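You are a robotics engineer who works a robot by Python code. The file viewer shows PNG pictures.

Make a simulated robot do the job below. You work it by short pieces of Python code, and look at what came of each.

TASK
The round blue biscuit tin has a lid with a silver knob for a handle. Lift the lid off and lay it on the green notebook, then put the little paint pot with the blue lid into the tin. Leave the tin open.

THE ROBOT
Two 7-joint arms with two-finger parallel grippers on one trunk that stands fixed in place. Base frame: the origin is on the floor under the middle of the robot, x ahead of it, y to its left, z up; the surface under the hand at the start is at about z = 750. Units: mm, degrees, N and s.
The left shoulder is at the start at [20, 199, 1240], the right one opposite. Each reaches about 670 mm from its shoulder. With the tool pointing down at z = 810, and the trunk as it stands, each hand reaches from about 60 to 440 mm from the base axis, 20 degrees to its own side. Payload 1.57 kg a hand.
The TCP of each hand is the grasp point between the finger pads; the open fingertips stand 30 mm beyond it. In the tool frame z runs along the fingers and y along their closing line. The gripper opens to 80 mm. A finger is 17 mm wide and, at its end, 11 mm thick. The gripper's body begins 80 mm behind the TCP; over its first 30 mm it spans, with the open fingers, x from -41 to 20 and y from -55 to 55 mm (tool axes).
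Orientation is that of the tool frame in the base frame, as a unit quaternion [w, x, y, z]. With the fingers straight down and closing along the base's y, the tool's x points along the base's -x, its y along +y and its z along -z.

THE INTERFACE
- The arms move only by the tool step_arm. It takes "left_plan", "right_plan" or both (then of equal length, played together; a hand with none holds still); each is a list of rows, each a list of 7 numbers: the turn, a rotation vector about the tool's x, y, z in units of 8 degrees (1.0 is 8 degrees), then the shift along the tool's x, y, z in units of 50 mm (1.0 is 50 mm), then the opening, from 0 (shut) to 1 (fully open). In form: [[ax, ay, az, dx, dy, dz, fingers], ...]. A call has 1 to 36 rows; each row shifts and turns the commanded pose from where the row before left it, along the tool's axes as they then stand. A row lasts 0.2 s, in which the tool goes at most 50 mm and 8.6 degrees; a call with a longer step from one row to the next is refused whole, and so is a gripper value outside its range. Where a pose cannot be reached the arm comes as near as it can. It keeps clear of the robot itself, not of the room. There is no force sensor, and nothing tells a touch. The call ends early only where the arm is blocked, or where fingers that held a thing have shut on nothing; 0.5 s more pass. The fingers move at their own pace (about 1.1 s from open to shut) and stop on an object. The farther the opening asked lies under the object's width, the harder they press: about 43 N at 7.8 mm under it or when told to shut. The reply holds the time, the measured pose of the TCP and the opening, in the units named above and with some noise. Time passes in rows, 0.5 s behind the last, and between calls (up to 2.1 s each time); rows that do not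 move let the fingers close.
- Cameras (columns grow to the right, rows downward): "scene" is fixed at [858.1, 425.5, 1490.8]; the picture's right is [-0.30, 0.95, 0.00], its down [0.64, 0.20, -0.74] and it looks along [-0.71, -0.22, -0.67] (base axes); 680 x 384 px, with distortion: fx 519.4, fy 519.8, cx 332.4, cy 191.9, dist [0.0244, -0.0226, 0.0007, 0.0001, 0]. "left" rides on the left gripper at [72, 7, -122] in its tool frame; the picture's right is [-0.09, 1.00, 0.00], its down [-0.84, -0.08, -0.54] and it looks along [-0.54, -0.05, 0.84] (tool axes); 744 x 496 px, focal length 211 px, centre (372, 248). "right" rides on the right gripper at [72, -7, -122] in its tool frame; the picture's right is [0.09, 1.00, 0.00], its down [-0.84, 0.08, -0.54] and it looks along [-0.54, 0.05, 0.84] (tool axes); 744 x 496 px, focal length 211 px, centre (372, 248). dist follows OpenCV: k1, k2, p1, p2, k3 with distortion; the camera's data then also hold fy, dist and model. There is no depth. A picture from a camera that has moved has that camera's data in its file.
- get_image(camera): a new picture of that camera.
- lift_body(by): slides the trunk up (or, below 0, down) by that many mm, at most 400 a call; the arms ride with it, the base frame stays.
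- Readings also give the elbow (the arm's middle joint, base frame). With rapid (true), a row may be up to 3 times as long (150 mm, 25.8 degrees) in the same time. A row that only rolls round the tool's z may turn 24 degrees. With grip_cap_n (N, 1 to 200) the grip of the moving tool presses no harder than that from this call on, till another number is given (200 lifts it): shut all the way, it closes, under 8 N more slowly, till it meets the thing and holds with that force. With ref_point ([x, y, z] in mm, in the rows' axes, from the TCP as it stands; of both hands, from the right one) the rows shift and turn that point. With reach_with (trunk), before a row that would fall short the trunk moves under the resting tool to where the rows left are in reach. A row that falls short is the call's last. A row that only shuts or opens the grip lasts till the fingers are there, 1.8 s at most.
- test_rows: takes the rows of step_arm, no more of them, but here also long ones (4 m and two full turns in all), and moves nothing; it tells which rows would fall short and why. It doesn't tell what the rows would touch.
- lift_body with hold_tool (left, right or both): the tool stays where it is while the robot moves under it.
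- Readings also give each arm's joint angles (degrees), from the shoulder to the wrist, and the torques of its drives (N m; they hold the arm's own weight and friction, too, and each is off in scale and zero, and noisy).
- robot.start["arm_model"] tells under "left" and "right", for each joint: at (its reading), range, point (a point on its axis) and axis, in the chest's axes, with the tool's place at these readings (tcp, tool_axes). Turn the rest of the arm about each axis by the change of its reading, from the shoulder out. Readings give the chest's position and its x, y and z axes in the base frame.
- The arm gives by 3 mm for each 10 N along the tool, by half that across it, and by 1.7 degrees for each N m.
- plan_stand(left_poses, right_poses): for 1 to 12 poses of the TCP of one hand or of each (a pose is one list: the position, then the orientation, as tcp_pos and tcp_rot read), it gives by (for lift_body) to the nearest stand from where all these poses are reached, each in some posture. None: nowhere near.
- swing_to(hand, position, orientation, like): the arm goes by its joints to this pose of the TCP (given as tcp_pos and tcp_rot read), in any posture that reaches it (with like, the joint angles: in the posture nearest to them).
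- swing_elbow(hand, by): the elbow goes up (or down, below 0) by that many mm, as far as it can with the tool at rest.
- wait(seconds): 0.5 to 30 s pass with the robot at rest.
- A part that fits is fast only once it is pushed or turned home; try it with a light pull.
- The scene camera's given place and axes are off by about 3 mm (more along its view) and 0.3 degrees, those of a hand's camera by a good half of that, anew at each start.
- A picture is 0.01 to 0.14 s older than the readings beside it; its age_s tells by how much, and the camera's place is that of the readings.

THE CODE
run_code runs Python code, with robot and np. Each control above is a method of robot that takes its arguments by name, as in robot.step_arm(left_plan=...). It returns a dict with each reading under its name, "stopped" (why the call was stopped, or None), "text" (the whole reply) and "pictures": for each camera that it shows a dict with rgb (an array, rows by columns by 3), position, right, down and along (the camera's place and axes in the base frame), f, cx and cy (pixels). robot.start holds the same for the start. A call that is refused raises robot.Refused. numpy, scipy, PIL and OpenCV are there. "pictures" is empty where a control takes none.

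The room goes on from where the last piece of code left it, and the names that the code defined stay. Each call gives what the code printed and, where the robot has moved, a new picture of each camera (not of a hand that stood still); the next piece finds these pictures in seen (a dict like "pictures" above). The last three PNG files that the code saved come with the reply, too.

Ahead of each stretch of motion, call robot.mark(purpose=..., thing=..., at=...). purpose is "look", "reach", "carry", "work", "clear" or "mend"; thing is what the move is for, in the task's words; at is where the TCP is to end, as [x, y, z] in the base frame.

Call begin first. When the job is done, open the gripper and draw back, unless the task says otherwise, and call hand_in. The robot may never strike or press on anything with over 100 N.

Request:
begin()

```text
The code runs in /workdir/runs/start0.
t: 0.0
left_tcp_pos: [250.2, 381.2, 1080.0]
left_tcp_rot: [0.0, 0.0, 1.0, 0.0]
left_width: 80.2
left_joint angles: [-12.4, 86.4, 27.3, 113.4, 92.7, -105.0, 22.5]
left_joint torques: [3.27, 6.92, 3.24, -0.17, -0.05, 0.02, 0.01]
left_elbow: [44.5, 440.0, 1235.6]
right_tcp_pos: [348.2, 9.0, 1049.9]
right_tcp_rot: [0.0, 0.0, 1.0, 0.0]
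right_width: 79.9
right_joint angles: [87.5, 4.9, -82.1, 78.5, 86.0, -97.0, 73.3]
right_joint torques: [10.02, -0.33, 4.15, 0.52, 0.16, 0.02, 0.17]
right_elbow: [258.7, -194.8, 1231.0]
trunk travel left (down, up): [-615.0, 625.0]
chest position: [-1.0, 0.0, 1240.0]
chest axes: [[1.0, 0.0, 0.0], [0.0, 1.0, 0.0], [0.0, 0.0, 1.0]]
at 0 s; pictures: scene, right, left
```

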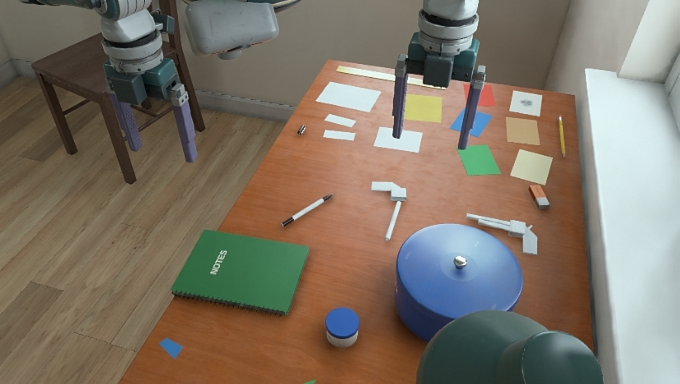

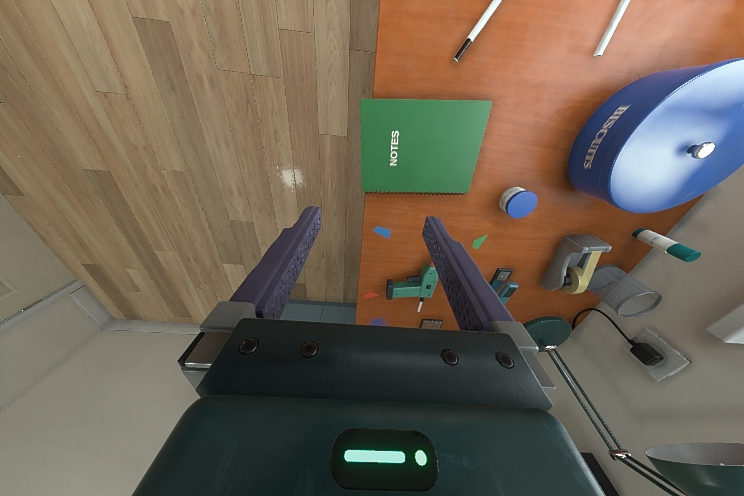

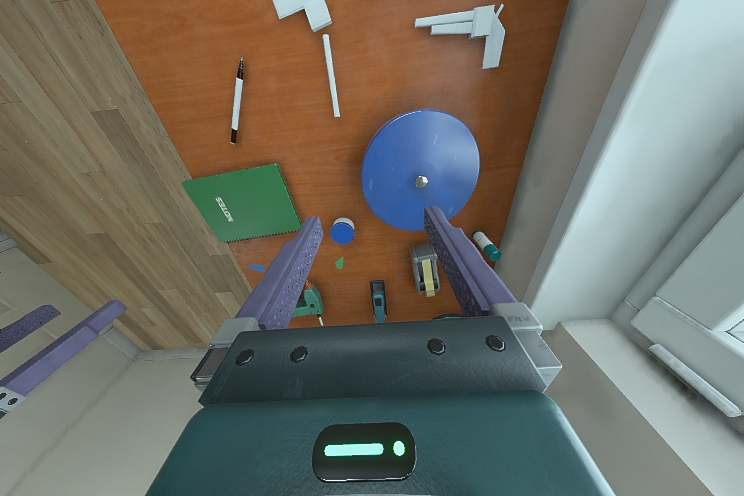

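```python
import cv2, json
from PIL import Image
st=robot.start
print(st.keys())
for k,p in st['pictures'].items():
    print(k,{kk:(vv if kk!='rgb' else vv.shape) for kk,vv in p.items()})
print(json.dumps(st['arm_model'],default=lambda o:np.array(o).tolist())[:3500])
P0=st['pictures']
def crop(p,x0,y0,x1,y1,s,name,grid=0):
    im=p['rgb'][y0:y1,x0:x1]
    im=cv2.resize(np.ascontiguousarray(im),None,fx=s,fy=s,interpolation=cv2.INTER_CUBIC)
    if grid:
        for x in range((x0//grid+1)*grid,x1,grid):
            X=int((x-x0+.5)*s); cv2.line(im,(X,0),(X,8),(255,255,0),1); cv2.putText(im,str(x),(X+2,20),0,0.4,(255,255,0),1)
        for y in range((y0//grid+1)*grid,y1,grid):
            Y=int((y-y0+.5)*s); cv2.line(im,(0,Y),(8,Y),(255,255,0),1); cv2.putText(im,str(y),(10,Y+4),0,0.4,(255,255,0),1)
    Image.fromarray(im).save(name)
crop(P0['scene'],300,190,620,384,4,'a.png',20)
crop(P0['left'],310,90,510,260,6,'b.png',20)
crop(P0['right'],480,40,744,240,5,'c.png',20)
```

```text
dict_keys(['stopped', 'text', 't', 'left_tcp_pos', 'left_tcp_rot', 'left_width', 'left_joint angles', 'left_joint torques', 'left_elbow', 'right_tcp_pos', 'right_tcp_rot', 'right_width', 'right_joint angles', 'right_joint torques', 'right_elbow', 'trunk travel left (down, up)', 'chest position', 'chest axes', 'pictures', 'arm_model'])
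scene {'position': array([ 858.1,  425.5, 1490.8]), 'right': array([-0.2967,  0.955 ,  0.    ]), 'down': array([ 0.6408,  0.1991, -0.7415]), 'along': array([-0.7081, -0.22  , -0.671 ]), 'f': 519.4, 'cx': 332.4, 'cy': 191.9, 'fy': 519.8, 'dist': array([ 0.0244, -0.0226,  0.0007,  0.0001,  0.    ]), 'model': 'radial', 'age_s': 0.091, 'rgb': (384, 680, 3)}
right {'position': array([ 277.1,    1.2, 1169.6]), 'right': array([-9.370e-02,  9.956e-01, -3.000e-04]), 'down': array([0.8359, 0.0789, 0.5432]), 'along': array([ 0.5408,  0.0506, -0.8396]), 'f': 210.7, 'cx': 372.0, 'cy': 248.0, 'age_s': 0.032, 'rgb': (496, 744, 3)}
left {'position': array([ 177.2,  388.1, 1202.6]), 'right': array([9.150e-02, 9.958e-01, 8.000e-04]), 'down': array([ 0.8374, -0.0774,  0.5411]), 'along': array([ 0.5389, -0.0488, -0.841 ]), 'f': 210.7, 'cx': 372.0, 'cy': 248.0, 'age_s': 0.017, 'rgb': (496, 744, 3)}
{"left": {"at": [-12.4, 86.41, 27.29, 113.41, 92.71, -105.03, 22.53], "range": [[-66.0, 170.0], [-23.0, 147.0], [-147.0, 147.0], [2.0, 144.0], [-164.0, 164.0], [-115.0, 115.0], [-172.0, 172.0]], "point": [[20.0, 137.8, 0.0], [20.0, 198.9, 0.0], [19.0, 270.6, -4.4], [42.1, 438.4, -7.9], [114.9, 436.6, 11.6], [248.8, 381.0, 50.6], [248.8, 381.0, -4.4]], "axis": [[0.0, -1.0, 0.0], [0.9767, 0.0, -0.2148], [0.0134, -0.998, 0.0611], [0.2574, -0.0556, -0.9647], [-0.892, 0.3703, -0.2593], [-0.3834, -0.9236, 0.0], [0.0, 0.0, 1.0]], "slides": [false, false, false, false, false, false, false], "tcp": [248.8, 381.0, -159.4], "tool_axes": [[-1.0, 0.0002, 0.0], [0.0002, 1.0, 0.0], [0.0, 0.0, -1.0]]}, "right": {"at": [87.5, 4.85, -82.09, 78.54, 85.99, -97.03, 73.27], "range": [[-66.0, 170.0], [-23.0, 147.0], [-147.0, 147.0], [2.0, 144.0], [-164.0, 164.0], [-115.0, 115.0], [-172.0, 172.0]], "point": [[20.0, -137.8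, 0.0], [20.0, -198.9, 0.0], [91.4, -205.0, -3.1], [260.5, -193.3, -6.9], [305.7, -133.5, -0.1], [348.6, 9.2, 18.3], [348.7, 9.2, -36.7]], "axis": [[0.0, -1.0, 0.0], [-0.0437, 0.0, -0.999], [0.9955, -0.0846, -0.0435], [0.0316, -0.1371, 0.9901], [0.2857, 0.9504, 0.1225], [0.9577, -0.2879, 0.0002], [0.0003, 0.0, -1.0]], "slides": [false, false, false, false, false, false, false], "tcp": [348.7, 9.2, -191.7], "tool_axes": [[-1.0, 0.0001, -0.0003], [0.0001, 1.0, 0.0], [0.0003, 0.0, -1.0]]}}
at 0 s; pictures: a.png, b.png, c.png
```

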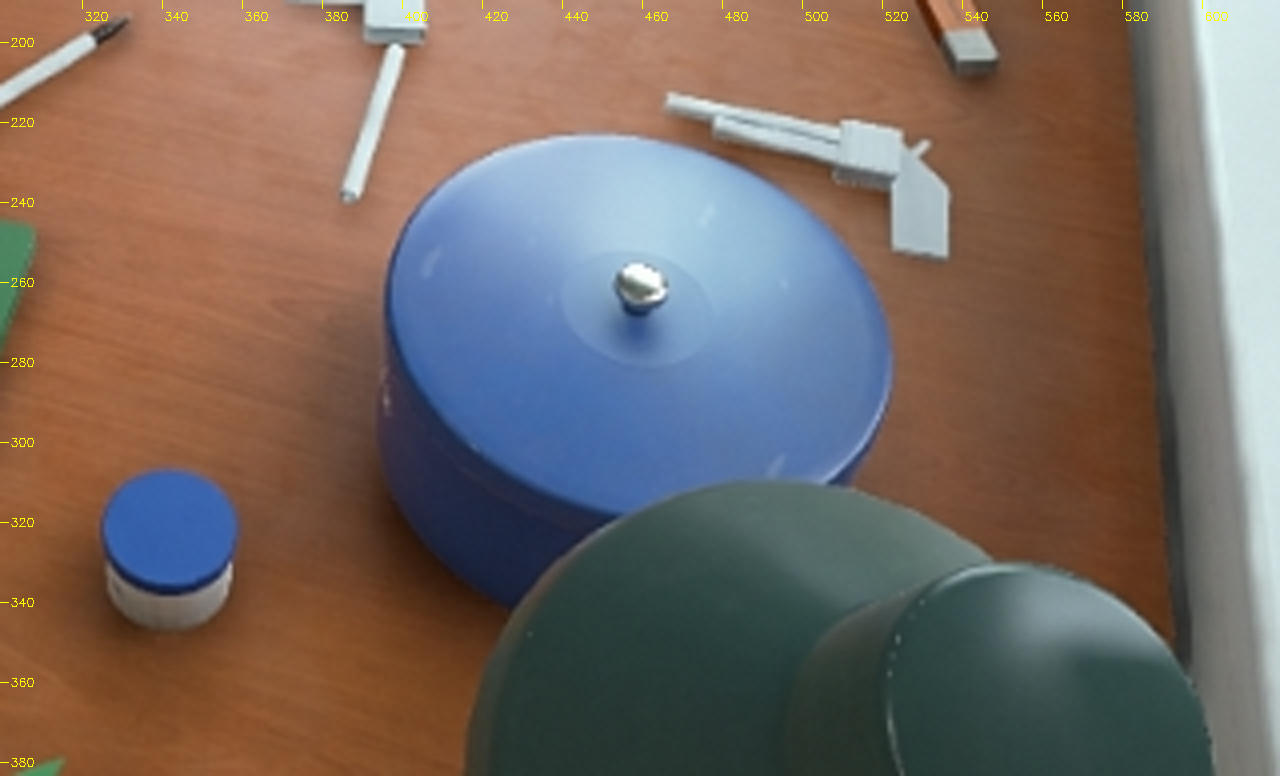

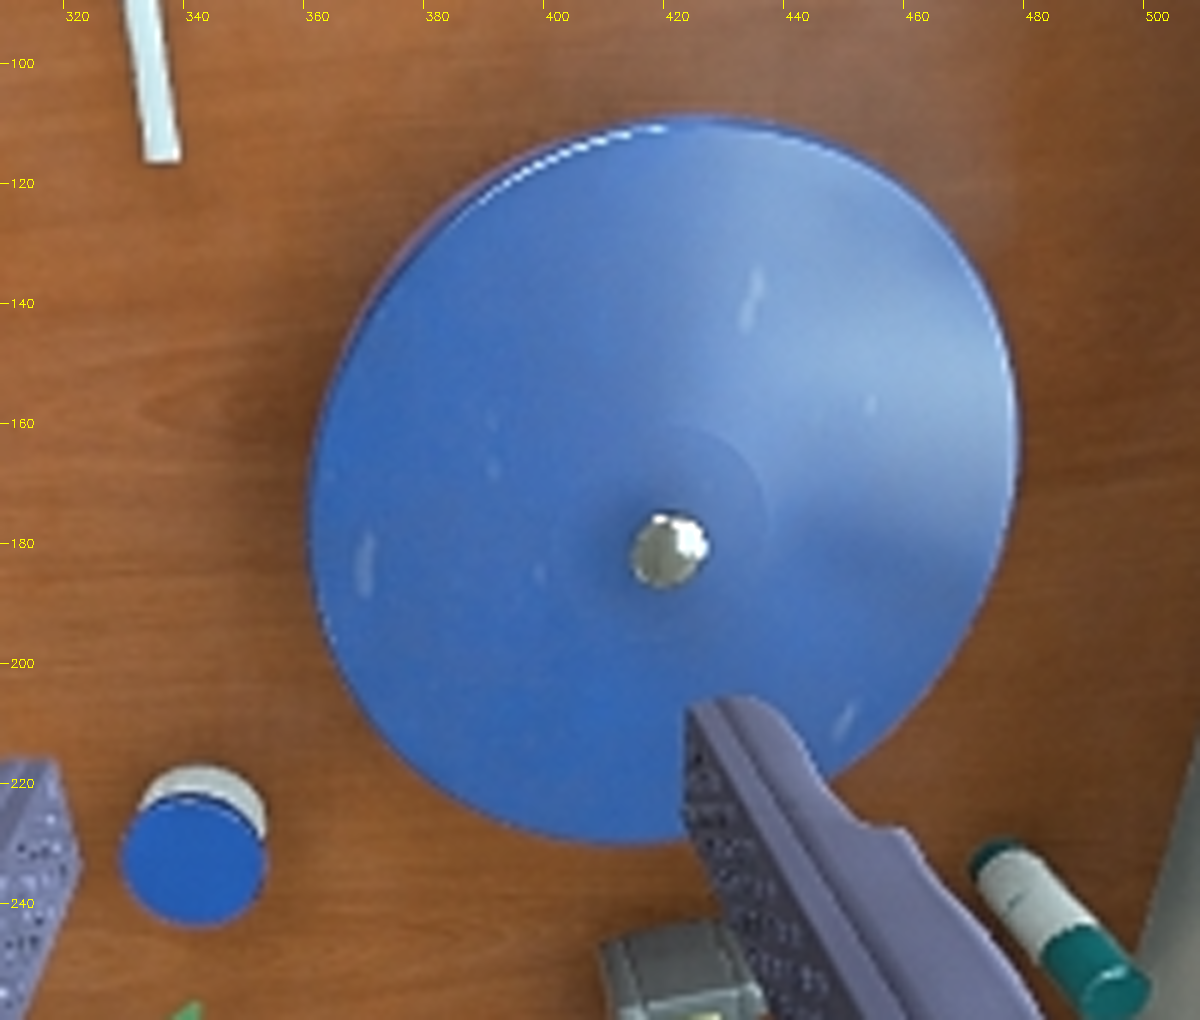

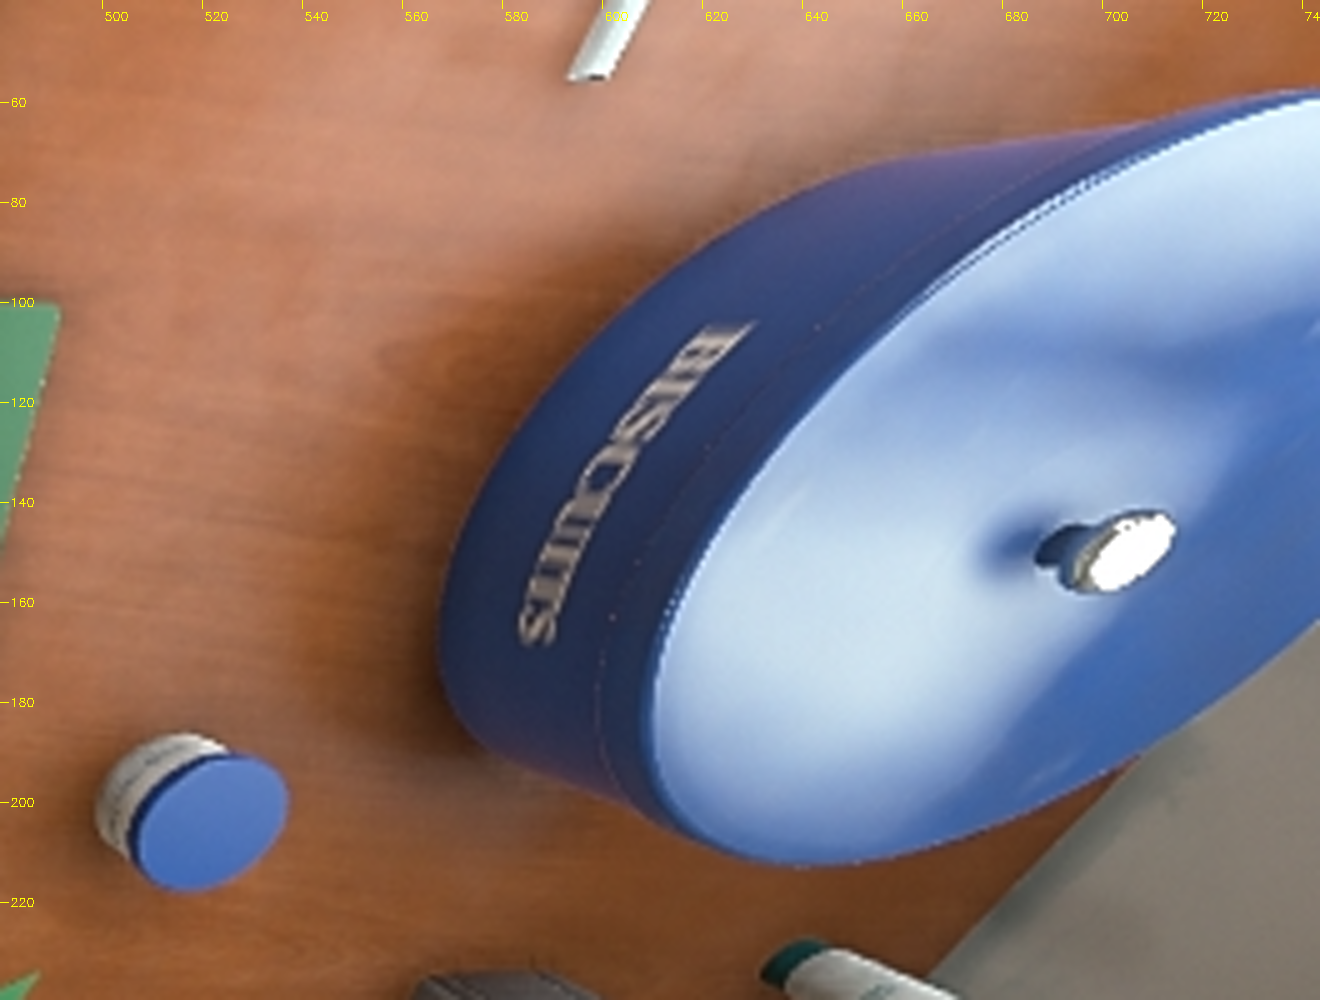

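```python
from scipy.spatial.transform import Rotation as Rot
from scipy.optimize import least_squares
def ray(p,u,v):
    K=np.array([[p['f'],0,p['cx']],[0,p.get('fy',p['f']),p['cy']],[0,0,1]])
    if 'dist' in p and p['dist'] is not None:
        x,y=cv2.undistortPoints(np.array([[[u,v]]],float),K,np.array(p['dist'],float))[0,0]
    else: x,y=(u-p['cx'])/p['f'],(v-p['cy'])/p['f']
    d=x*np.array(p['right'])+y*np.array(p['down'])+np.array(p['along'])
    return np.array(p['position'],float),d/np.linalg.norm(d)
def proj(p,X):
    X=np.atleast_2d(np.array(X,float))-np.array(p['position'])
    c=np.stack([X@np.array(p['right']),X@np.array(p['down']),X@np.array(p['along'])],1)
    K=np.array([[p['f'],0,p['cx']],[0,p.get('fy',p['f']),p['cy']],[0,0,1]])
    d=np.array(p['dist'],float) if 'dist' in p and p['dist'] is not None else np.zeros(5)
    return cv2.projectPoints(c,np.zeros(3),np.zeros(3),K,d)[0][:,0]
def onz(p,u,v,z):
    o,d=ray(p,u,v); return o+d*(z-o[2])/d[2]
def tri(obs):
    A=np.zeros((3,3));b=np.zeros(3)
    rs=[ray(*o) for o in obs]
    for o,d in rs:
        M=np.eye(3)-np.outer(d,d);A+=M;b+=M@o
    X=np.linalg.solve(A,b)
    return X.round(1),[round(float(np.linalg.norm(np.cross(X-o,d))),1) for o,d in rs]
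S,L,Rr=P0['scene'],P0['left'],P0['right']
def cc(x0,y0,s,X,Y): return (x0+X/s-.5,y0+Y/s-.5)
print('knob top',tri([(S,*cc(300,190,4,642,284)),(L,*cc(310,90,6,670,550)),(Rr,*cc(480,40,5,1127,551))]))
print('pot top',tri([(S,*cc(300,190,4,170,527)),(L,*cc(310,90,6,194,863)),(Rr,*cc(480,40,5,212,824))]))
print('stick end',tri([(S,*cc(300,190,4,350,197)),(L,*cc(310,90,6,162,160)),(Rr,*cc(480,40,5,590,78))]))
crop(S,150,210,330,370,6,'a.png',20)
crop(L,170,150,320,280,7,'b.png',20)
crop(Rr,345,85,510,250,6,'c.png',20)
```

```text
knob top (array([278.8, 459.7, 852.9]), [1.1, 0.4, 1.1])
pot top (array([399.3, 299.9, 785. ]), [1.2, 0.2, 1.3])
stick end (array([177. , 324.3, 754.7]), [0.9, 0.1, 0.9])
at 0 s; pictures: a.png, b.png, c.png
```

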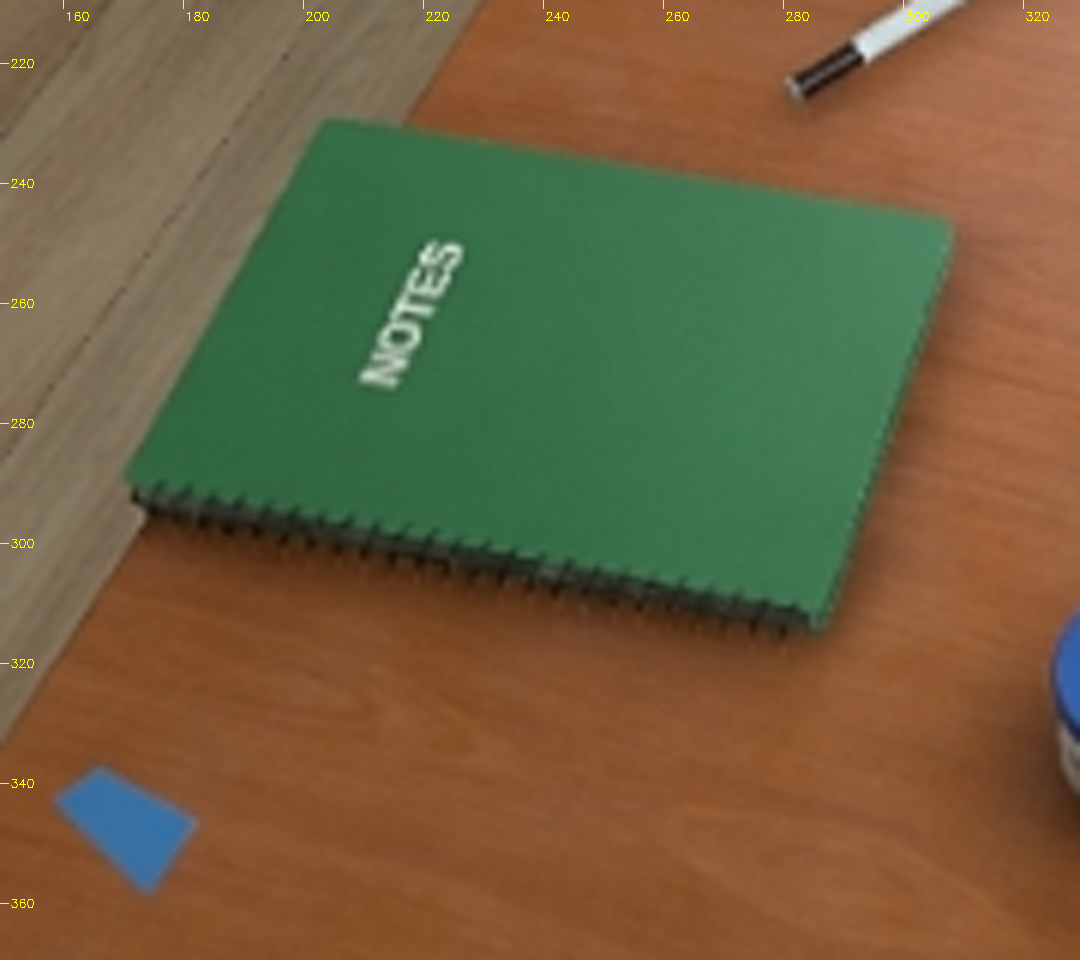

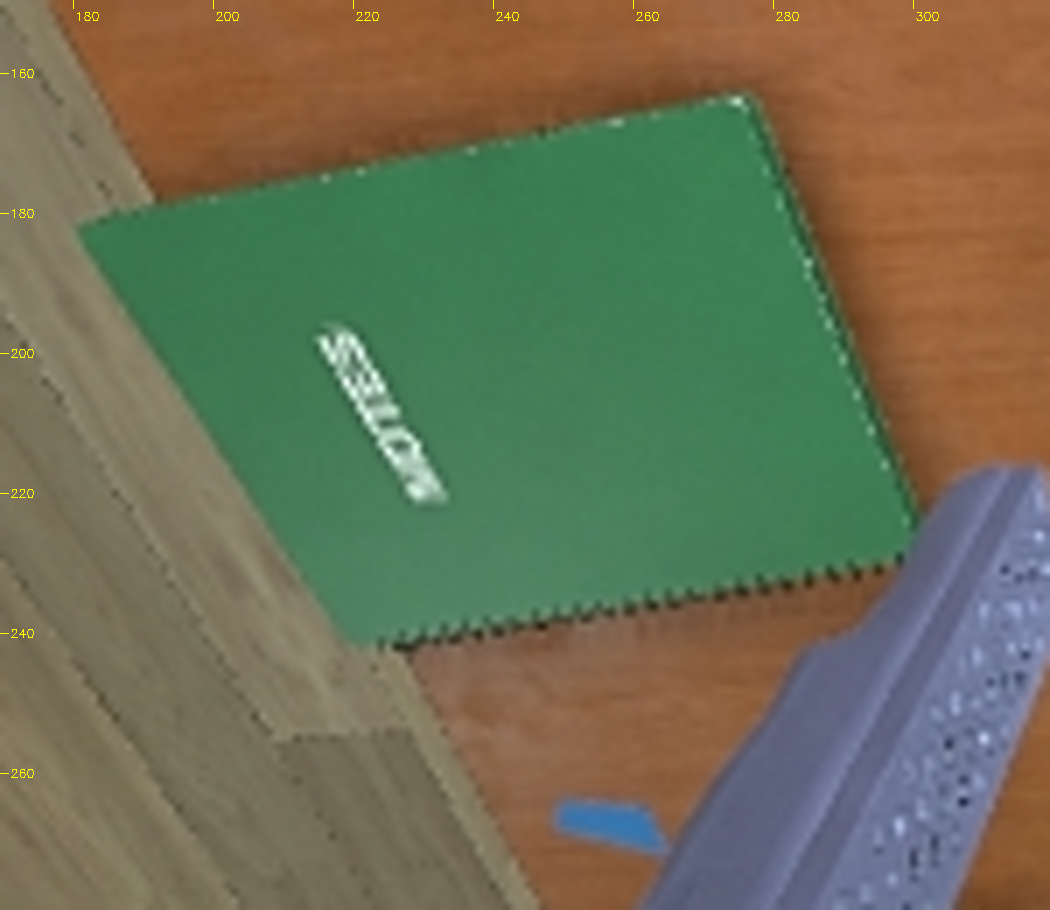

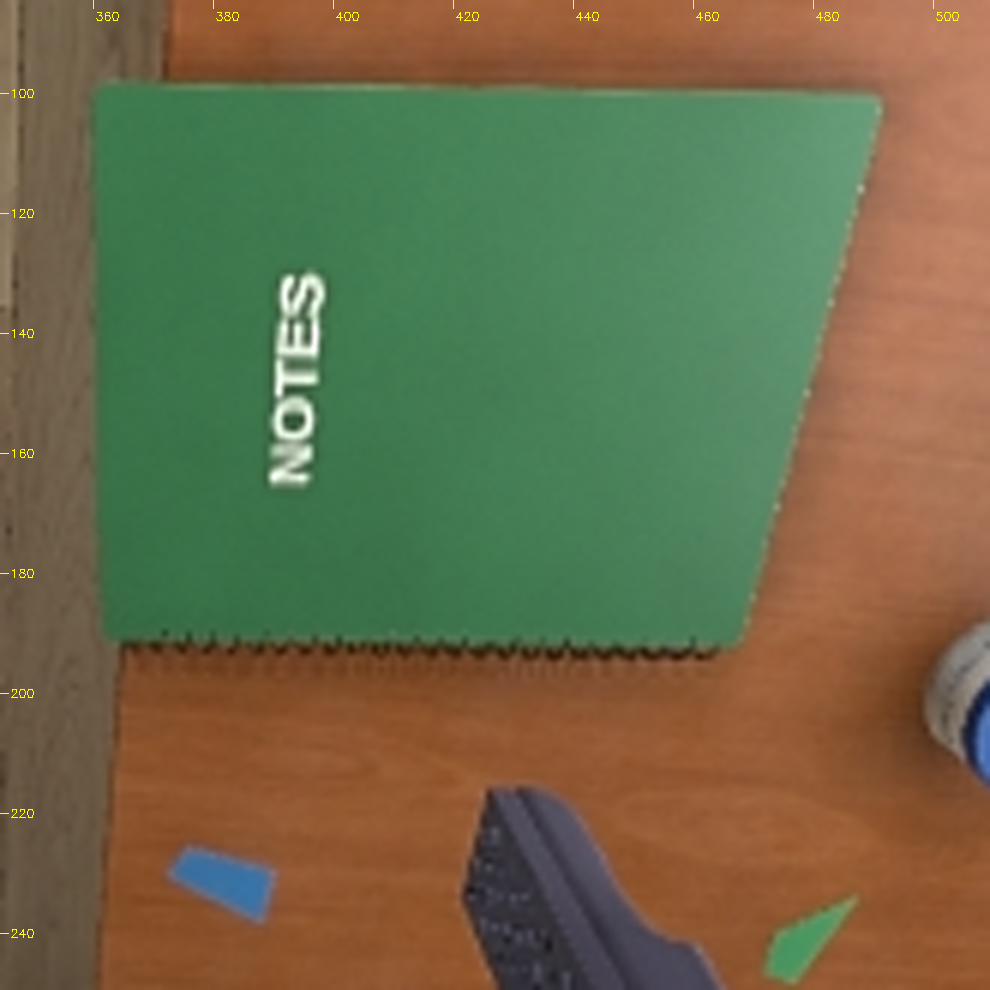

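```python
s_=lambda X,Y:(S,*cc(150,210,6,X,Y)); l_=lambda X,Y:(L,*cc(170,150,7,X,Y)); r_=lambda X,Y:(Rr,*cc(345,85,6,X,Y))
nb=[tri([s_(326,116),l_(75,227),r_(95,82)]),tri([s_(957,219),l_(745,92),r_(882,94)]),tri([s_(822,612),r_(738,648)]),tri([s_(122,483),l_(345,650),r_(103,640)])]
for n in nb: print(n)
print(np.mean([n[0] for n in nb],0))
print('scrap',tri([s_(100,766),l_(556,801),r_(188,846)]),tri([s_(198,822),l_(648,806),r_(277,871)]),tri([s_(150,896),l_(668,852),r_(263,923)]))
print('edge',onz(*r_(168,0),750),onz(*r_(100,980),750))
# lid outline
ptsL=[(700,115),(850,150),(960,240),(1018,420),(990,590),(900,730),(620,845),(480,815),(370,720),(308,520),(340,370),(450,215),(560,145)]
ptsS=[(600,134),(720,155),(830,230),(890,350),(850,465),(600,512),(500,475),(420,395),(388,300),(420,205),(500,150)]
ptsR=[(1300,100),(1100,175),(900,310),(740,495),(660,640),(655,760),(720,845),(820,866),(950,840),(1100,770),(1300,635)]
obs=[(L,*cc(310,90,6,*q)) for q in ptsL]+[(S,*cc(300,190,4,*q)) for q in ptsS]+[(Rr,*cc(480,40,5,*q)) for q in ptsR]
def fitcirc(obs,x0):
    def f(x): return [np.linalg.norm(onz(p,u,v,x[2])[:2]-x[:2])-x[3] for p,u,v in obs]
    r=least_squares(f,x0); return r.x.round(1),np.round(r.fun,1)
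print('lid',fitcirc(obs,[279,460,830,95]))
# tin bottom
for q in [(440,650),(470,500),(560,370),(700,240),(850,170),(470,735)]:
    print(np.linalg.norm(onz(Rr,*cc(480,40,5,*q),750)[:2]-[279,460]).round(1),end=' ')
print()
obs=[(L,*cc(310,90,6,*q)) for q in [(121,860),(195,927),(268,860),(192,797)]]+[(S,*cc(300,190,4,*q)) for q in [(102,527),(170,469),(238,525),(170,585)]]+[(Rr,*cc(480,40,5,*q)) for q in [(289,800),(240,755),(138,845),(190,891)]]
print('pot',fitcirc(obs,[399,300,785,25]))
obs=[(L,*cc(310,90,6,*q)) for q in [(631,553),(670,512),(709,547),(668,589)]]+[(S,*cc(300,190,4,*q)) for q in [(615,284),(669,288),(640,262)]]+[(Rr,*cc(480,40,5,*q)) for q in [(1176,528),(1150,511),(1100,593),(1075,575)]]
print('knob',fitcirc(obs,[279,460,850,11]))
crop(Rr,500,290,744,496,5,'a.png',20)
crop(Rr,665,125,735,175,16,'b.png',10)
crop(S,440,245,480,285,20,'c.png',10)
```

```text
(array([261.7, -20.1, 759.3]), [1.3, 0.2, 1.3])
(array([243.6, 189.5, 758.5]), [1.2, 1.0, 0.3])
(array([393.3, 201.3, 760.1]), [0.5, 0.5])
(array([410.2,  -8.3, 760.1]), [1.3, 1.8, 1.4])
[327.2  90.6 759.5]
scrap (array([488.7,  28.4, 748.3]), [0.9, 1.2, 1.2]) (array([495.6,  62.3, 747.8]), [1.2, 1.7, 1.6]) (array([518.7,  60.8, 747.2]), [0.8, 1.2, 1.1])
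edge [241.14345862  -1.54914302 750.        ] [549.31410898   0.87426796 750.        ]
lid (array([279.3, 459.8, 836.2,  99.5]), array([ 0.2, -0.2,  0.3, -0.5,  0.4,  1.9, -0.1,  0.5, -0.3, -0.1,  0.1,
        0.5,  0.5, -0.1,  1.4, -1.1, -1.2,  0.4,  1.2,  3.9,  2. ,  0.9,
        0.3,  0.1, -0.4, -0.1,  0.7, -2.4, -1.4, -3.1, -2. , -0.4, -0.6,
       -2. ,  0.7]))
96.0 98.4 98.0 100.0 98.6 97.3 
pot (array([399.5, 300.1, 785.7,  27.3]), array([ 0.3,  0.6,  0.3,  0.6,  0.8, -1. , -1.4,  0.1,  0.7,  0.6, -1.3,
       -0.3]))
knob (array([278.9, 459.4, 853.6,  10.5]), array([-0.4, -0.3,  0.5,  0.1,  1.2, -0.5, -0.6,  0.6,  0.4, -0.5, -0.4]))
at 0 s; pictures: a.png, b.png, c.png
```

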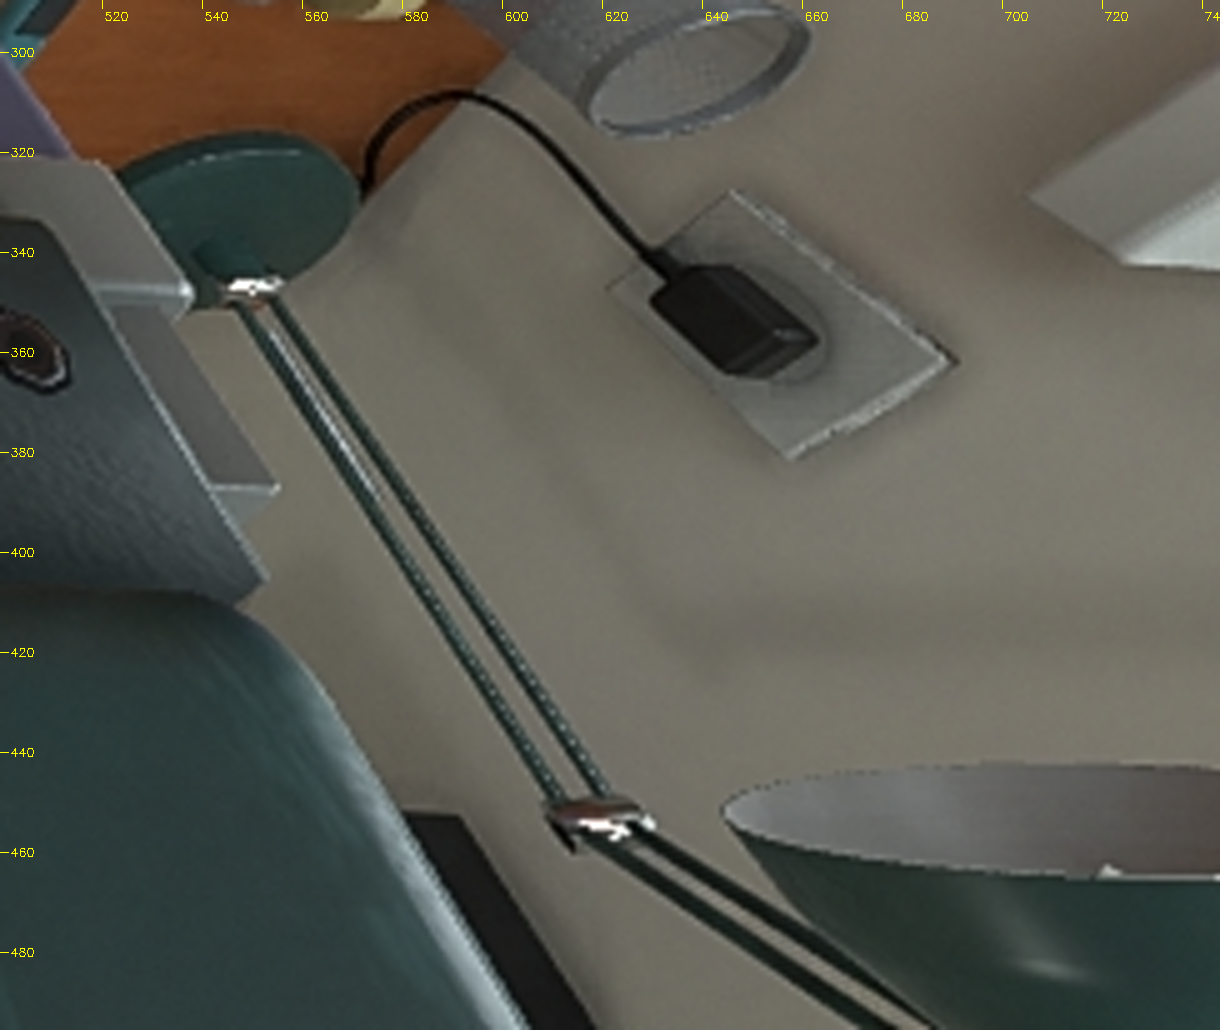

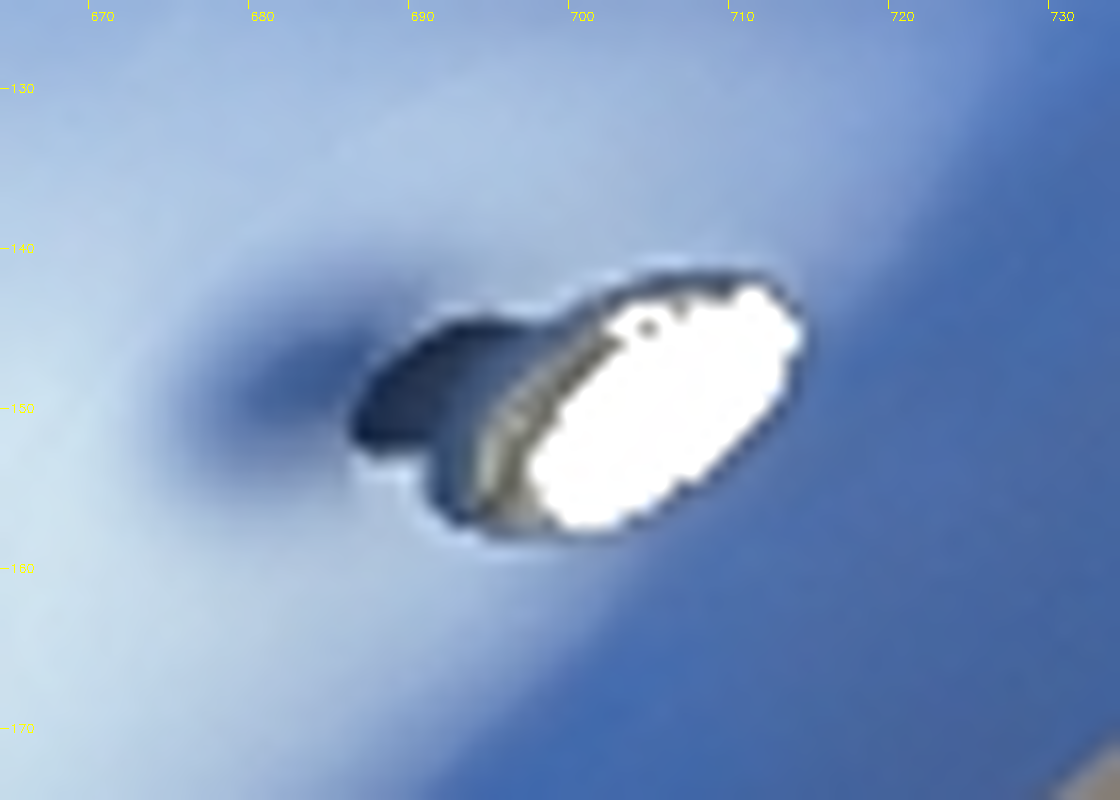

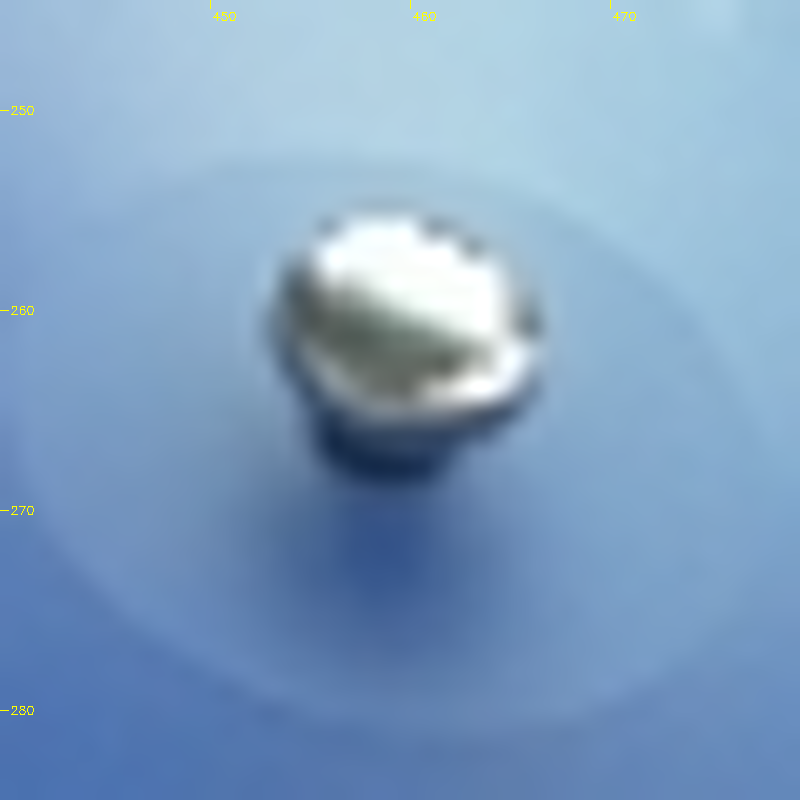

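```python
# flat inner circle of lid
obs=[(S,*cc(440,245,20,*q)) for q in [(330,158),(560,205),(760,450),(470,742),(200,680),(15,400),(100,225)]]+[(L,*cc(310,90,6,*q)) for q in [(665,425),(735,450),(768,520),(555,540)]]
print('inner',fitcirc(obs,[279,460,840,30]))
obs=[(S,*cc(440,245,20,*q)) for q in [(310,440),(380,485),(445,470)]]+[(Rr,*cc(665,125,16,*q)) for q in [(348,430),(380,458),(400,358),(470,320)]]
def f(x): return [np.linalg.norm(onz(p,u,v,x[0])[:2]-[279,459.6])-x[1] for p,u,v in obs]
r=least_squares(f,[840,6]);print('stem base',r.x,r.fun.round(1))
# lamp mouth
obs=[(Rr,*cc(500,290,5,*q)) for q in [(722,810),(780,785),(900,768),(1050,763),(1210,768),(780,848),(900,868),(1050,878),(1210,880)]]+[(S,*cc(300,190,4,*q)) for q in [(465,770),(480,670),(530,590),(620,520),(760,479),(880,495),(980,550)]]
def f(x):
    n=np.array([x[4],x[5],1]);n/=np.linalg.norm(n);a=np.cross(n,[0,1,0]);a/=np.linalg.norm(a);b=np.cross(n,a)
    t=np.linspace(0,2*np.pi,2000);C=x[:3]+x[3]*(np.outer(np.cos(t),a)+np.outer(np.sin(t),b))
    out=[]
    for o in obs:
        oo,d=ray(*o); out.append(np.linalg.norm(np.cross(C-oo,d),axis=1).min())
    return out
x0=tri([(Rr,720,453),(S,510,380)]);print(x0)
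r=least_squares(f,[*x0[0],70,0.2,0],x_scale=[10,10,10,10,.1,.1]);print(r.x.round(2),np.round(r.fun,1))
print('lamp base',onz(Rr,547,332,770))
print('sill',tri([(S,584,69)]*1+[(L,657,0)]))
print('desk far edge',onz(S,575,95,749),onz(S,592,330,749),onz(L,568,0,749),onz(L,510,230,749))
print('gun',onz(S,530,252,755),onz(S,468,214,755))
q=[0,0,1,0]
print(robot.plan_stand(left_poses=[[279,460,870,*q],[279,460,940,*q],[327,95,810,*q],[399,300,785,*q],[279,460,790,*q]])['text'])
```

```text
inner (array([280.1, 459.9, 838.2,  30.3]), array([-0. ,  0.9, -0.8, -0. ,  0.8, -0.3,  0. ,  0.4, -0.3,  0.1, -0.6]))
stem base [839.55724641   6.06041738] [ 1.2  1.   0.  -0.7 -0.7 -0.7 -0.1]
(array([ 610.8,  499.7, 1084.1]), [3.6, 3.6])
[ 6.16320e+02  4.96980e+02  1.08363e+03  7.13300e+01  1.30000e-01
 -1.10000e-01] [0.5 0.3 0.4 0.1 0.5 0.7 0.4 0.1 0.5 0.7 0.2 0.4 0.5 1.2 1.1 1.4]
lamp base [787.5703811  583.94959176 770.        ]
sill (array([ 140.4,  537.4, 1102.5]), [41.1, 41.1])
desk far edge [-484.37720608  685.68351726  749.        ] [270.59549958 688.27786899 749.        ] [ 66.15184762 685.54482676 749.        ] [446.93979614 700.16152171 749.        ]
gun [131.57716713 585.96918886 755.        ] [ 63.82580218 464.60594764 755.        ]
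by: -200.0
at 0 s; pictures: scene
```

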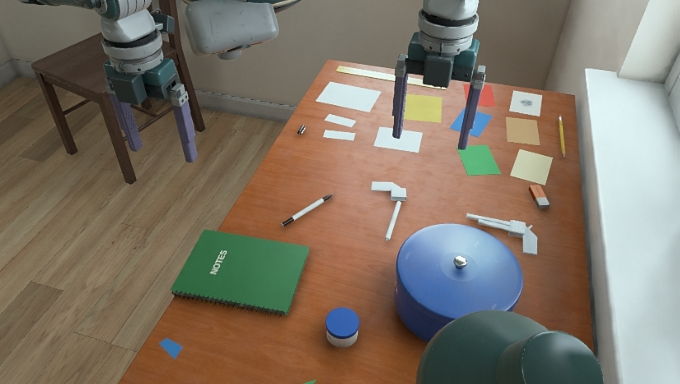

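```python
for z in [1240,1100,1050,1000,950,900,850,800,750,0]:
    print(z,proj(S,[0,0,z]).round(0),proj(Rr,[0,0,z]).round(0),proj(L,[0,0,z]).round(0))
print(proj(S,st['right_elbow']))
crop(S,80,0,340,180,5,'a.png',20)
def Q(yaw,tilt=None):
    R=Rot.from_euler('z',yaw,degrees=True)*Rot.from_quat([0,1,0,0])
    if tilt is not None: R=Rot.from_rotvec(tilt,degrees=True)*R
    return R
def wxyz(R): 
    x,y,z,w=R.as_quat(); return [w,x,y,z]
for name,p in dict(knob=[279,460,871],nb=[327,95,810],pot=[399,300,785],tin=[279,460,788],tin2=[270,440,788]).items():
    print(name,[ (yaw,robot.plan_stand(left_poses=[[*p,*wxyz(Q(yaw))]]).get('by')) for yaw in (0,-30,30)])
```

```text
1240 [[241. -77.]] [[347. 443.]] [[1157.  439.]]
1100 [[250.   5.]] [[315. 869.]] [[-8347. -3516.]]
1050 [[253.  31.]] [[ 266. 1511.]] [[-1267.  -570.]]
1000 [[256.  55.]] [[-323. 9322.]] [[-533. -264.]]
950 [[258.  78.]] [[  524. -1898.]] [[-253. -147.]]
900 [[261.  99.]] [[ 440. -794.]] [[-105.  -86.]]
850 [[263. 119.]] [[ 416. -473.]] [[-14. -48.]]
800 [[265. 137.]] [[ 405. -320.]] [[ 48. -22.]]
750 [[267. 155.]] [[ 398. -231.]] [[93. -4.]]
0 [[286. 336.]] [[378.  28.]] [[281.  75.]]
[[ 37.86140064 -31.88919699]]
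knob [(0, -100.0), (-30, -100.0), (30, -100.0)]
nb [(0, -200.0), (-30, -200.0), (30, -200.0)]
pot [(0, -200.0), (-30, -200.0), (30, -200.0)]
tin [(0, -200.0), (-30, -200.0), (30, -200.0)]
tin2 [(0, -200.0), (-30, -200.0), (30, -200.0)]
at 0 s; pictures: scene, a.png
```

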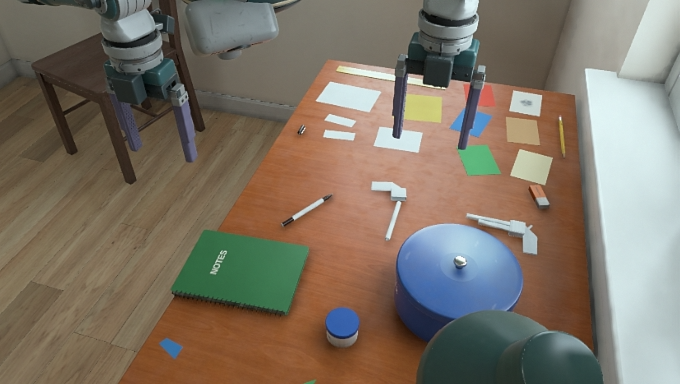

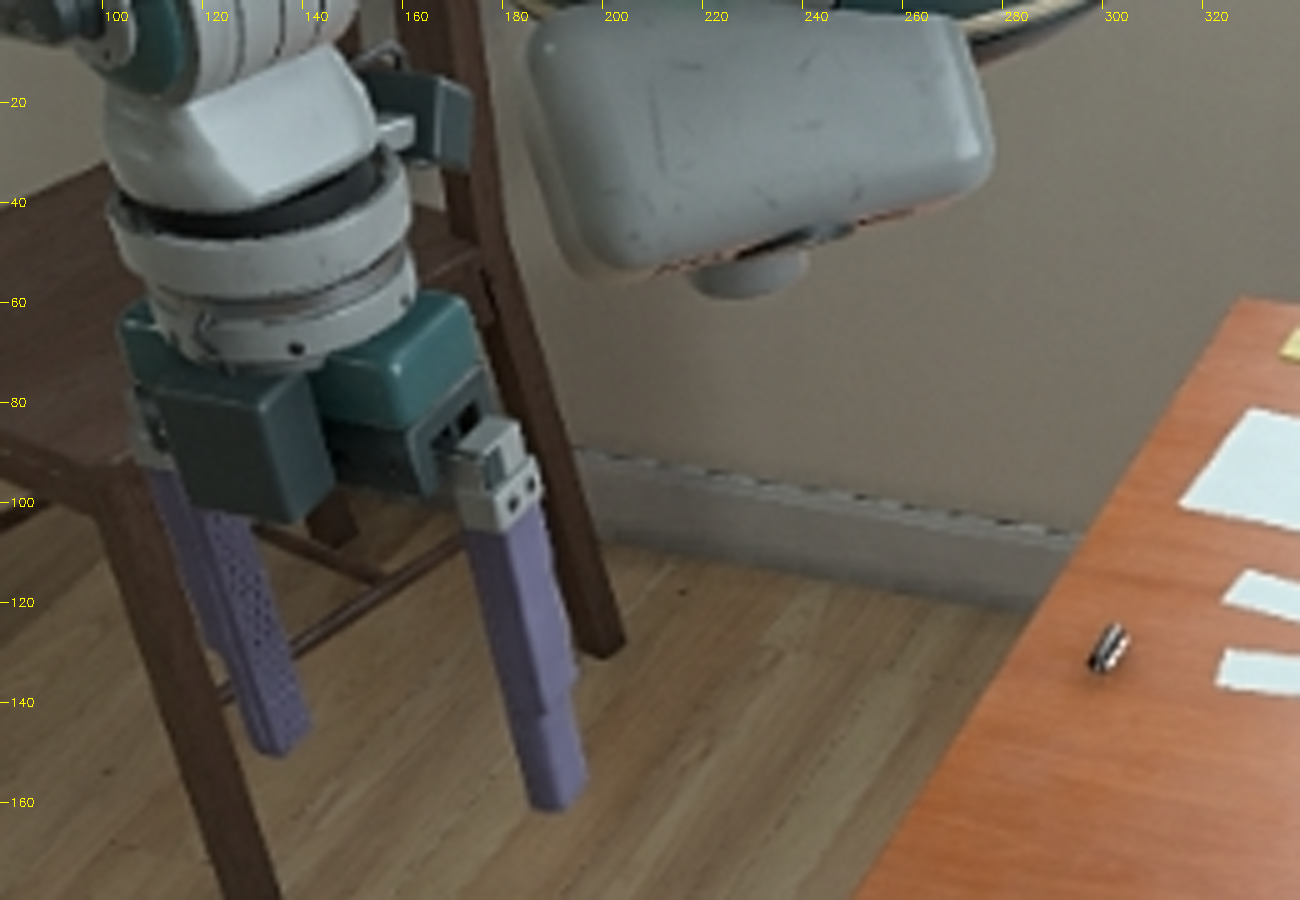

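```python
def ony(p,u,v,y):
    o,d=ray(p,u,v); return o+d*(y-o[1])/d[1]
def f(x): return np.r_[proj(S,[x[0],-x[1],x[2]])[0]-cc(80,0,5,610,275),proj(S,[x[0],x[1],x[2]])[0]-cc(80,0,5,985,190)]
r=least_squares(f,[80,80,1050]);print(r.x,r.fun)
print(ony(S,*cc(80,0,5,745,298),0),ony(S,*cc(80,0,5,750,265),0))
AM=st['arm_model']
def fk(side,q):
    m=AM[side];R=np.eye(3);t=np.zeros(3);pts=[]
    for i in range(7):
        a=np.array(m['axis'][i]);p=np.array(m['point'][i])
        pts.append(R@p+t)
        Ri=Rot.from_rotvec(a/np.linalg.norm(a)*np.radians(q[i]-m['at'][i])).as_matrix()
        t=R@(p-Ri@p)+t;R=R@Ri
    return R@np.array(m['tcp'])+t,R@np.array(m['tool_axes']).T,pts
def ik(side,p,R,cz,q0):
    m=AM[side];lo,hi=np.array(m['range']).T
    def f(q):
        t,Rq,_=fk(side,q)
        return np.r_[t+[0,0,cz]-p,np.degrees(Rot.from_matrix(Rq@R.as_matrix().T).as_rotvec())*5,(q-q0)*0.02]
    r=least_squares(f,np.clip(q0,lo+1,hi-1),bounds=(lo,hi))
    return r.x.round(0),np.linalg.norm(r.fun[:6]).round(1),(fk(side,r.x)[2][3]+[0,0,cz]).round(0)
q0=np.array(AM['left']['at'])
for cz in (1240,1180,1140,1100,1070,1040):
    print(cz)
    for name,p in dict(knob=[279,460,871],up=[279,460,930],nb=[327,95,810],pot=[399,300,785],tin=[279,460,788],end=[279,460,980]).items():
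        print('  ',name,*ik('left',np.array(p),Q(0),cz,q0))
```

```text
[  65.93823432   70.41331715 1051.43981677] [  2.14649453 -14.09642457  -2.06780729  13.65570871]
[ 109.10322096    0.         1046.48878866] [ 102.18840401    0.         1055.76636777]
1240
   knob [ 10.  59.  -9.  73.  60. -84. -10.] 0.0 [  68.  401. 1119.]
   up [  9.  66.  -5.  82.  66. -91.  -5.] 0.0 [  61.  417. 1146.]
   nb [ 27.  10. -42.  78.  24. -92.  37.] 0.0 [ 145.  221. 1035.]
   pot [ 49.  18. -29.  20.  36. -66.  -8.] 0.3 [ 209.  259. 1103.]
   tin [ 18.  47. -15.  49.  52. -70. -21.] 0.0 [  97.  368. 1087.]
   end [ 11.  71.  -2.  87.  71. -98.  -3.] 0.0 [  60.  425. 1169.]
1180
   knob [  9.  66.  -5.  82.  66. -91.  -5.] 0.0 [  61.  417. 1087.]
   up [ 12.  72.  -2.  87.  72. -99.  -2.] 0.0 [  61.  427. 1113.]
   nb [  30.   13.  -42.   90.   30. -105.   43.] 0.0 [157. 234. 985.]
   pot [ 41.  28. -29.  54.  39. -86.   4.] 0.0 [ 179.  300. 1030.]
   tin [ 11.  56. -11.  68.  57. -80. -12.] 0.0 [  73.  393. 1049.]
   end [-27.  96.  23.  88.  96. -86.   0.] 0.0 [  58.  435. 1202.]
1140
   knob [ 10.  71.  -3.  86.  70. -96.  -3.] 0.0 [  60.  424. 1065.]
   up [-29.  96.  23.  88.  96. -84.   0.] 0.0 [  59.  435. 1160.]
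   nb [  34.   14.  -42.   97.   34. -112.   46.] 0.0 [170. 238. 956.]
   pot [ 42.  31. -28.  64.  41. -94.   8.] 0.0 [177. 313. 998.]
   tin [  9.  61.  -8.  76.  61. -86.  -8.] 0.0 [  65.  406. 1026.]
   end [-23.  98.  26.  87.  97. -94.   0.] 0.0 [  59.  434. 1172.]
1100
   knob [-33.  97.  22.  88.  96. -79.   0.] 0.0 [  61.  435. 1119.]
   up [-24.  97.  26.  87.  97. -92.   0.] 0.0 [  58.  435. 1129.]
   nb [-66. 147.  46. 115.  96. -50.  73.] 54.0 [ 220.  313. 1169.]
   pot [  44.   34.  -28.   71.   44. -102.   11.] 0.0 [179. 322. 969.]
   tin [  9.  66.  -5.  82.  66. -91.  -5.] 0.0 [  61.  416. 1005.]
   end [ -21.  101.   30.   83.  100. -100.   -1.] 0.0 [  63.  431. 1148.]
1070
   knob [-27.  96.  23.  88.  96. -86.   0.] 0.0 [  58.  435. 1092.]
   up [-22.  99.  28.  85.  98. -97.  -0.] 0.0 [  60.  433. 1109.]
   nb [-66. 147.  52. 114.  99. -56.  72.] 40.6 [ 220.  312. 1141.]
   pot [-66. 147.  21.  76. 134. -48.  13.] 4.6 [ 218.  321. 1131.]
   tin [ 10.  69.  -3.  85.  69. -95.  -4.] 0.0 [ 60. 422. 989.]
   end [ -20.  105.   32.   80.  102. -104.   -2.] 0.0 [  67.  426. 1133.]
1040
   knob [-24.  97.  26.  87.  97. -92.   0.] 0.0 [  58.  435. 1069.]
   up [ -21.  102.   31.   82.  100. -101.   -1.] 0.0 [  64.  430. 1093.]
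   nb [  59.   23.  -56.  104.   65. -115.   67.] 0.0 [224. 274. 937.]
   pot [  50.   36.  -27.   76.   48. -112.   14.] 0.0 [189. 331. 930.]
   tin [ 12.  72.  -2.  87.  72. -99.  -2.] 0.0 [ 61. 426. 973.]
   end [ -20.  109.   35.   75.  104. -107.   -4.] 0.0 [  72.  420. 1119.]
at 0 s; pictures: none, as the robot has not moved
```

```python
from scipy.spatial.transform import Slerp
last=st
def pose(side,r=None):
    r=r or last; w,x,y,z=r[side+'_tcp_rot']; return np.array(r[side+'_tcp_pos'],float),Rot.from_quat([x,y,z,w])
def path(pts,rad=40):
    pts=[np.array(p,float) for p in pts];out=[pts[0]]
    for a,b,c in zip(pts,pts[1:],pts[2:]):
        r1=min(rad,np.linalg.norm(a-b)*.5);r2=min(rad,np.linalg.norm(c-b)*.5)
        p=b+(a-b)/np.linalg.norm(a-b)*r1;q=b+(c-b)/np.linalg.norm(c-b)*r2
        out+=[(1-t)**2*p+2*t*(1-t)*b+t*t*q for t in np.linspace(0,1,20)]
    out.append(pts[-1]);out=np.array(out)
    s=np.r_[0,np.cumsum(np.linalg.norm(np.diff(out,axis=0),axis=1))]
    return out,s
def rows(p0,R0,pts,R1,g0,g1,n,rad=40):
    out,s=path([p0]+list(pts),rad);sl=Slerp([0,1],Rot.concatenate([R0,R1]))
    res=[];p,R=np.array(p0,float),R0
    for i in range(1,n+1):
        u=(1-np.cos(np.pi*i/n))/2
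        pn=np.array([np.interp(u*s[-1],s,out[:,k]) for k in range(3)]);Rn=sl(min(u,1))
        res.append([*map(float,(R.inv()*Rn).as_rotvec(degrees=True)/8),*map(float,R.inv().apply(pn-p)/50),float(g0+(g1-g0)*u)])
        p,R=pn,Rn
    return res
def show(r):
    global last; last=r; print(r['text'])
robot.mark(purpose='reach',thing='silver knob of the tin lid',at=[279,460,900])
show(robot.lift_body(by=-80))
lp=rows(*pose('left'),[[279,459.7,945],[279,459.7,900]],Q(0),1,0.55,9)
rp=rows(*pose('right'),[[300,-150,970]],Q(0),1,1,9)
t=robot.test_rows(left_plan=lp,right_plan=rp);print(t['text'])
```

```text
t: 1.6
left_tcp_pos: [249.1, 382.5, 1001.8]
left_tcp_rot: [0.0, 0.0, 1.0, 0.0]
left_width: 80.2
left_joint angles: [-11.3, 86.2, 26.3, 113.5, 92.5, -105.2, 22.5]
left_joint torques: [2.89, 6.47, 3.1, -0.05, -0.13, 0.1, -0.03]
left_elbow: [43.2, 439.3, 1153.4]
right_tcp_pos: [349.7, 9.1, 969.0]
right_tcp_rot: [0.0, 0.0, 1.0, 0.0]
right_width: 79.9
right_joint angles: [87.3, 4.8, -82.0, 78.5, 85.8, -97.1, 73.3]
right_joint torques: [9.51, -0.79, 3.66, 0.3, 0.1, 0.17, 0.19]
right_elbow: [258.1, -191.5, 1152.6]
trunk travel left (down, up): [-535.0, 705.0]
chest position: [0.6, 0.1, 1160.7]
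chest axes: [[1.0, 0.0, 0.0001], [0.0, 1.0, 0.0001], [-0.0001, -0.0001, 1.0]]
every row is in reach
at 2 s; pictures: scene, right, left
```

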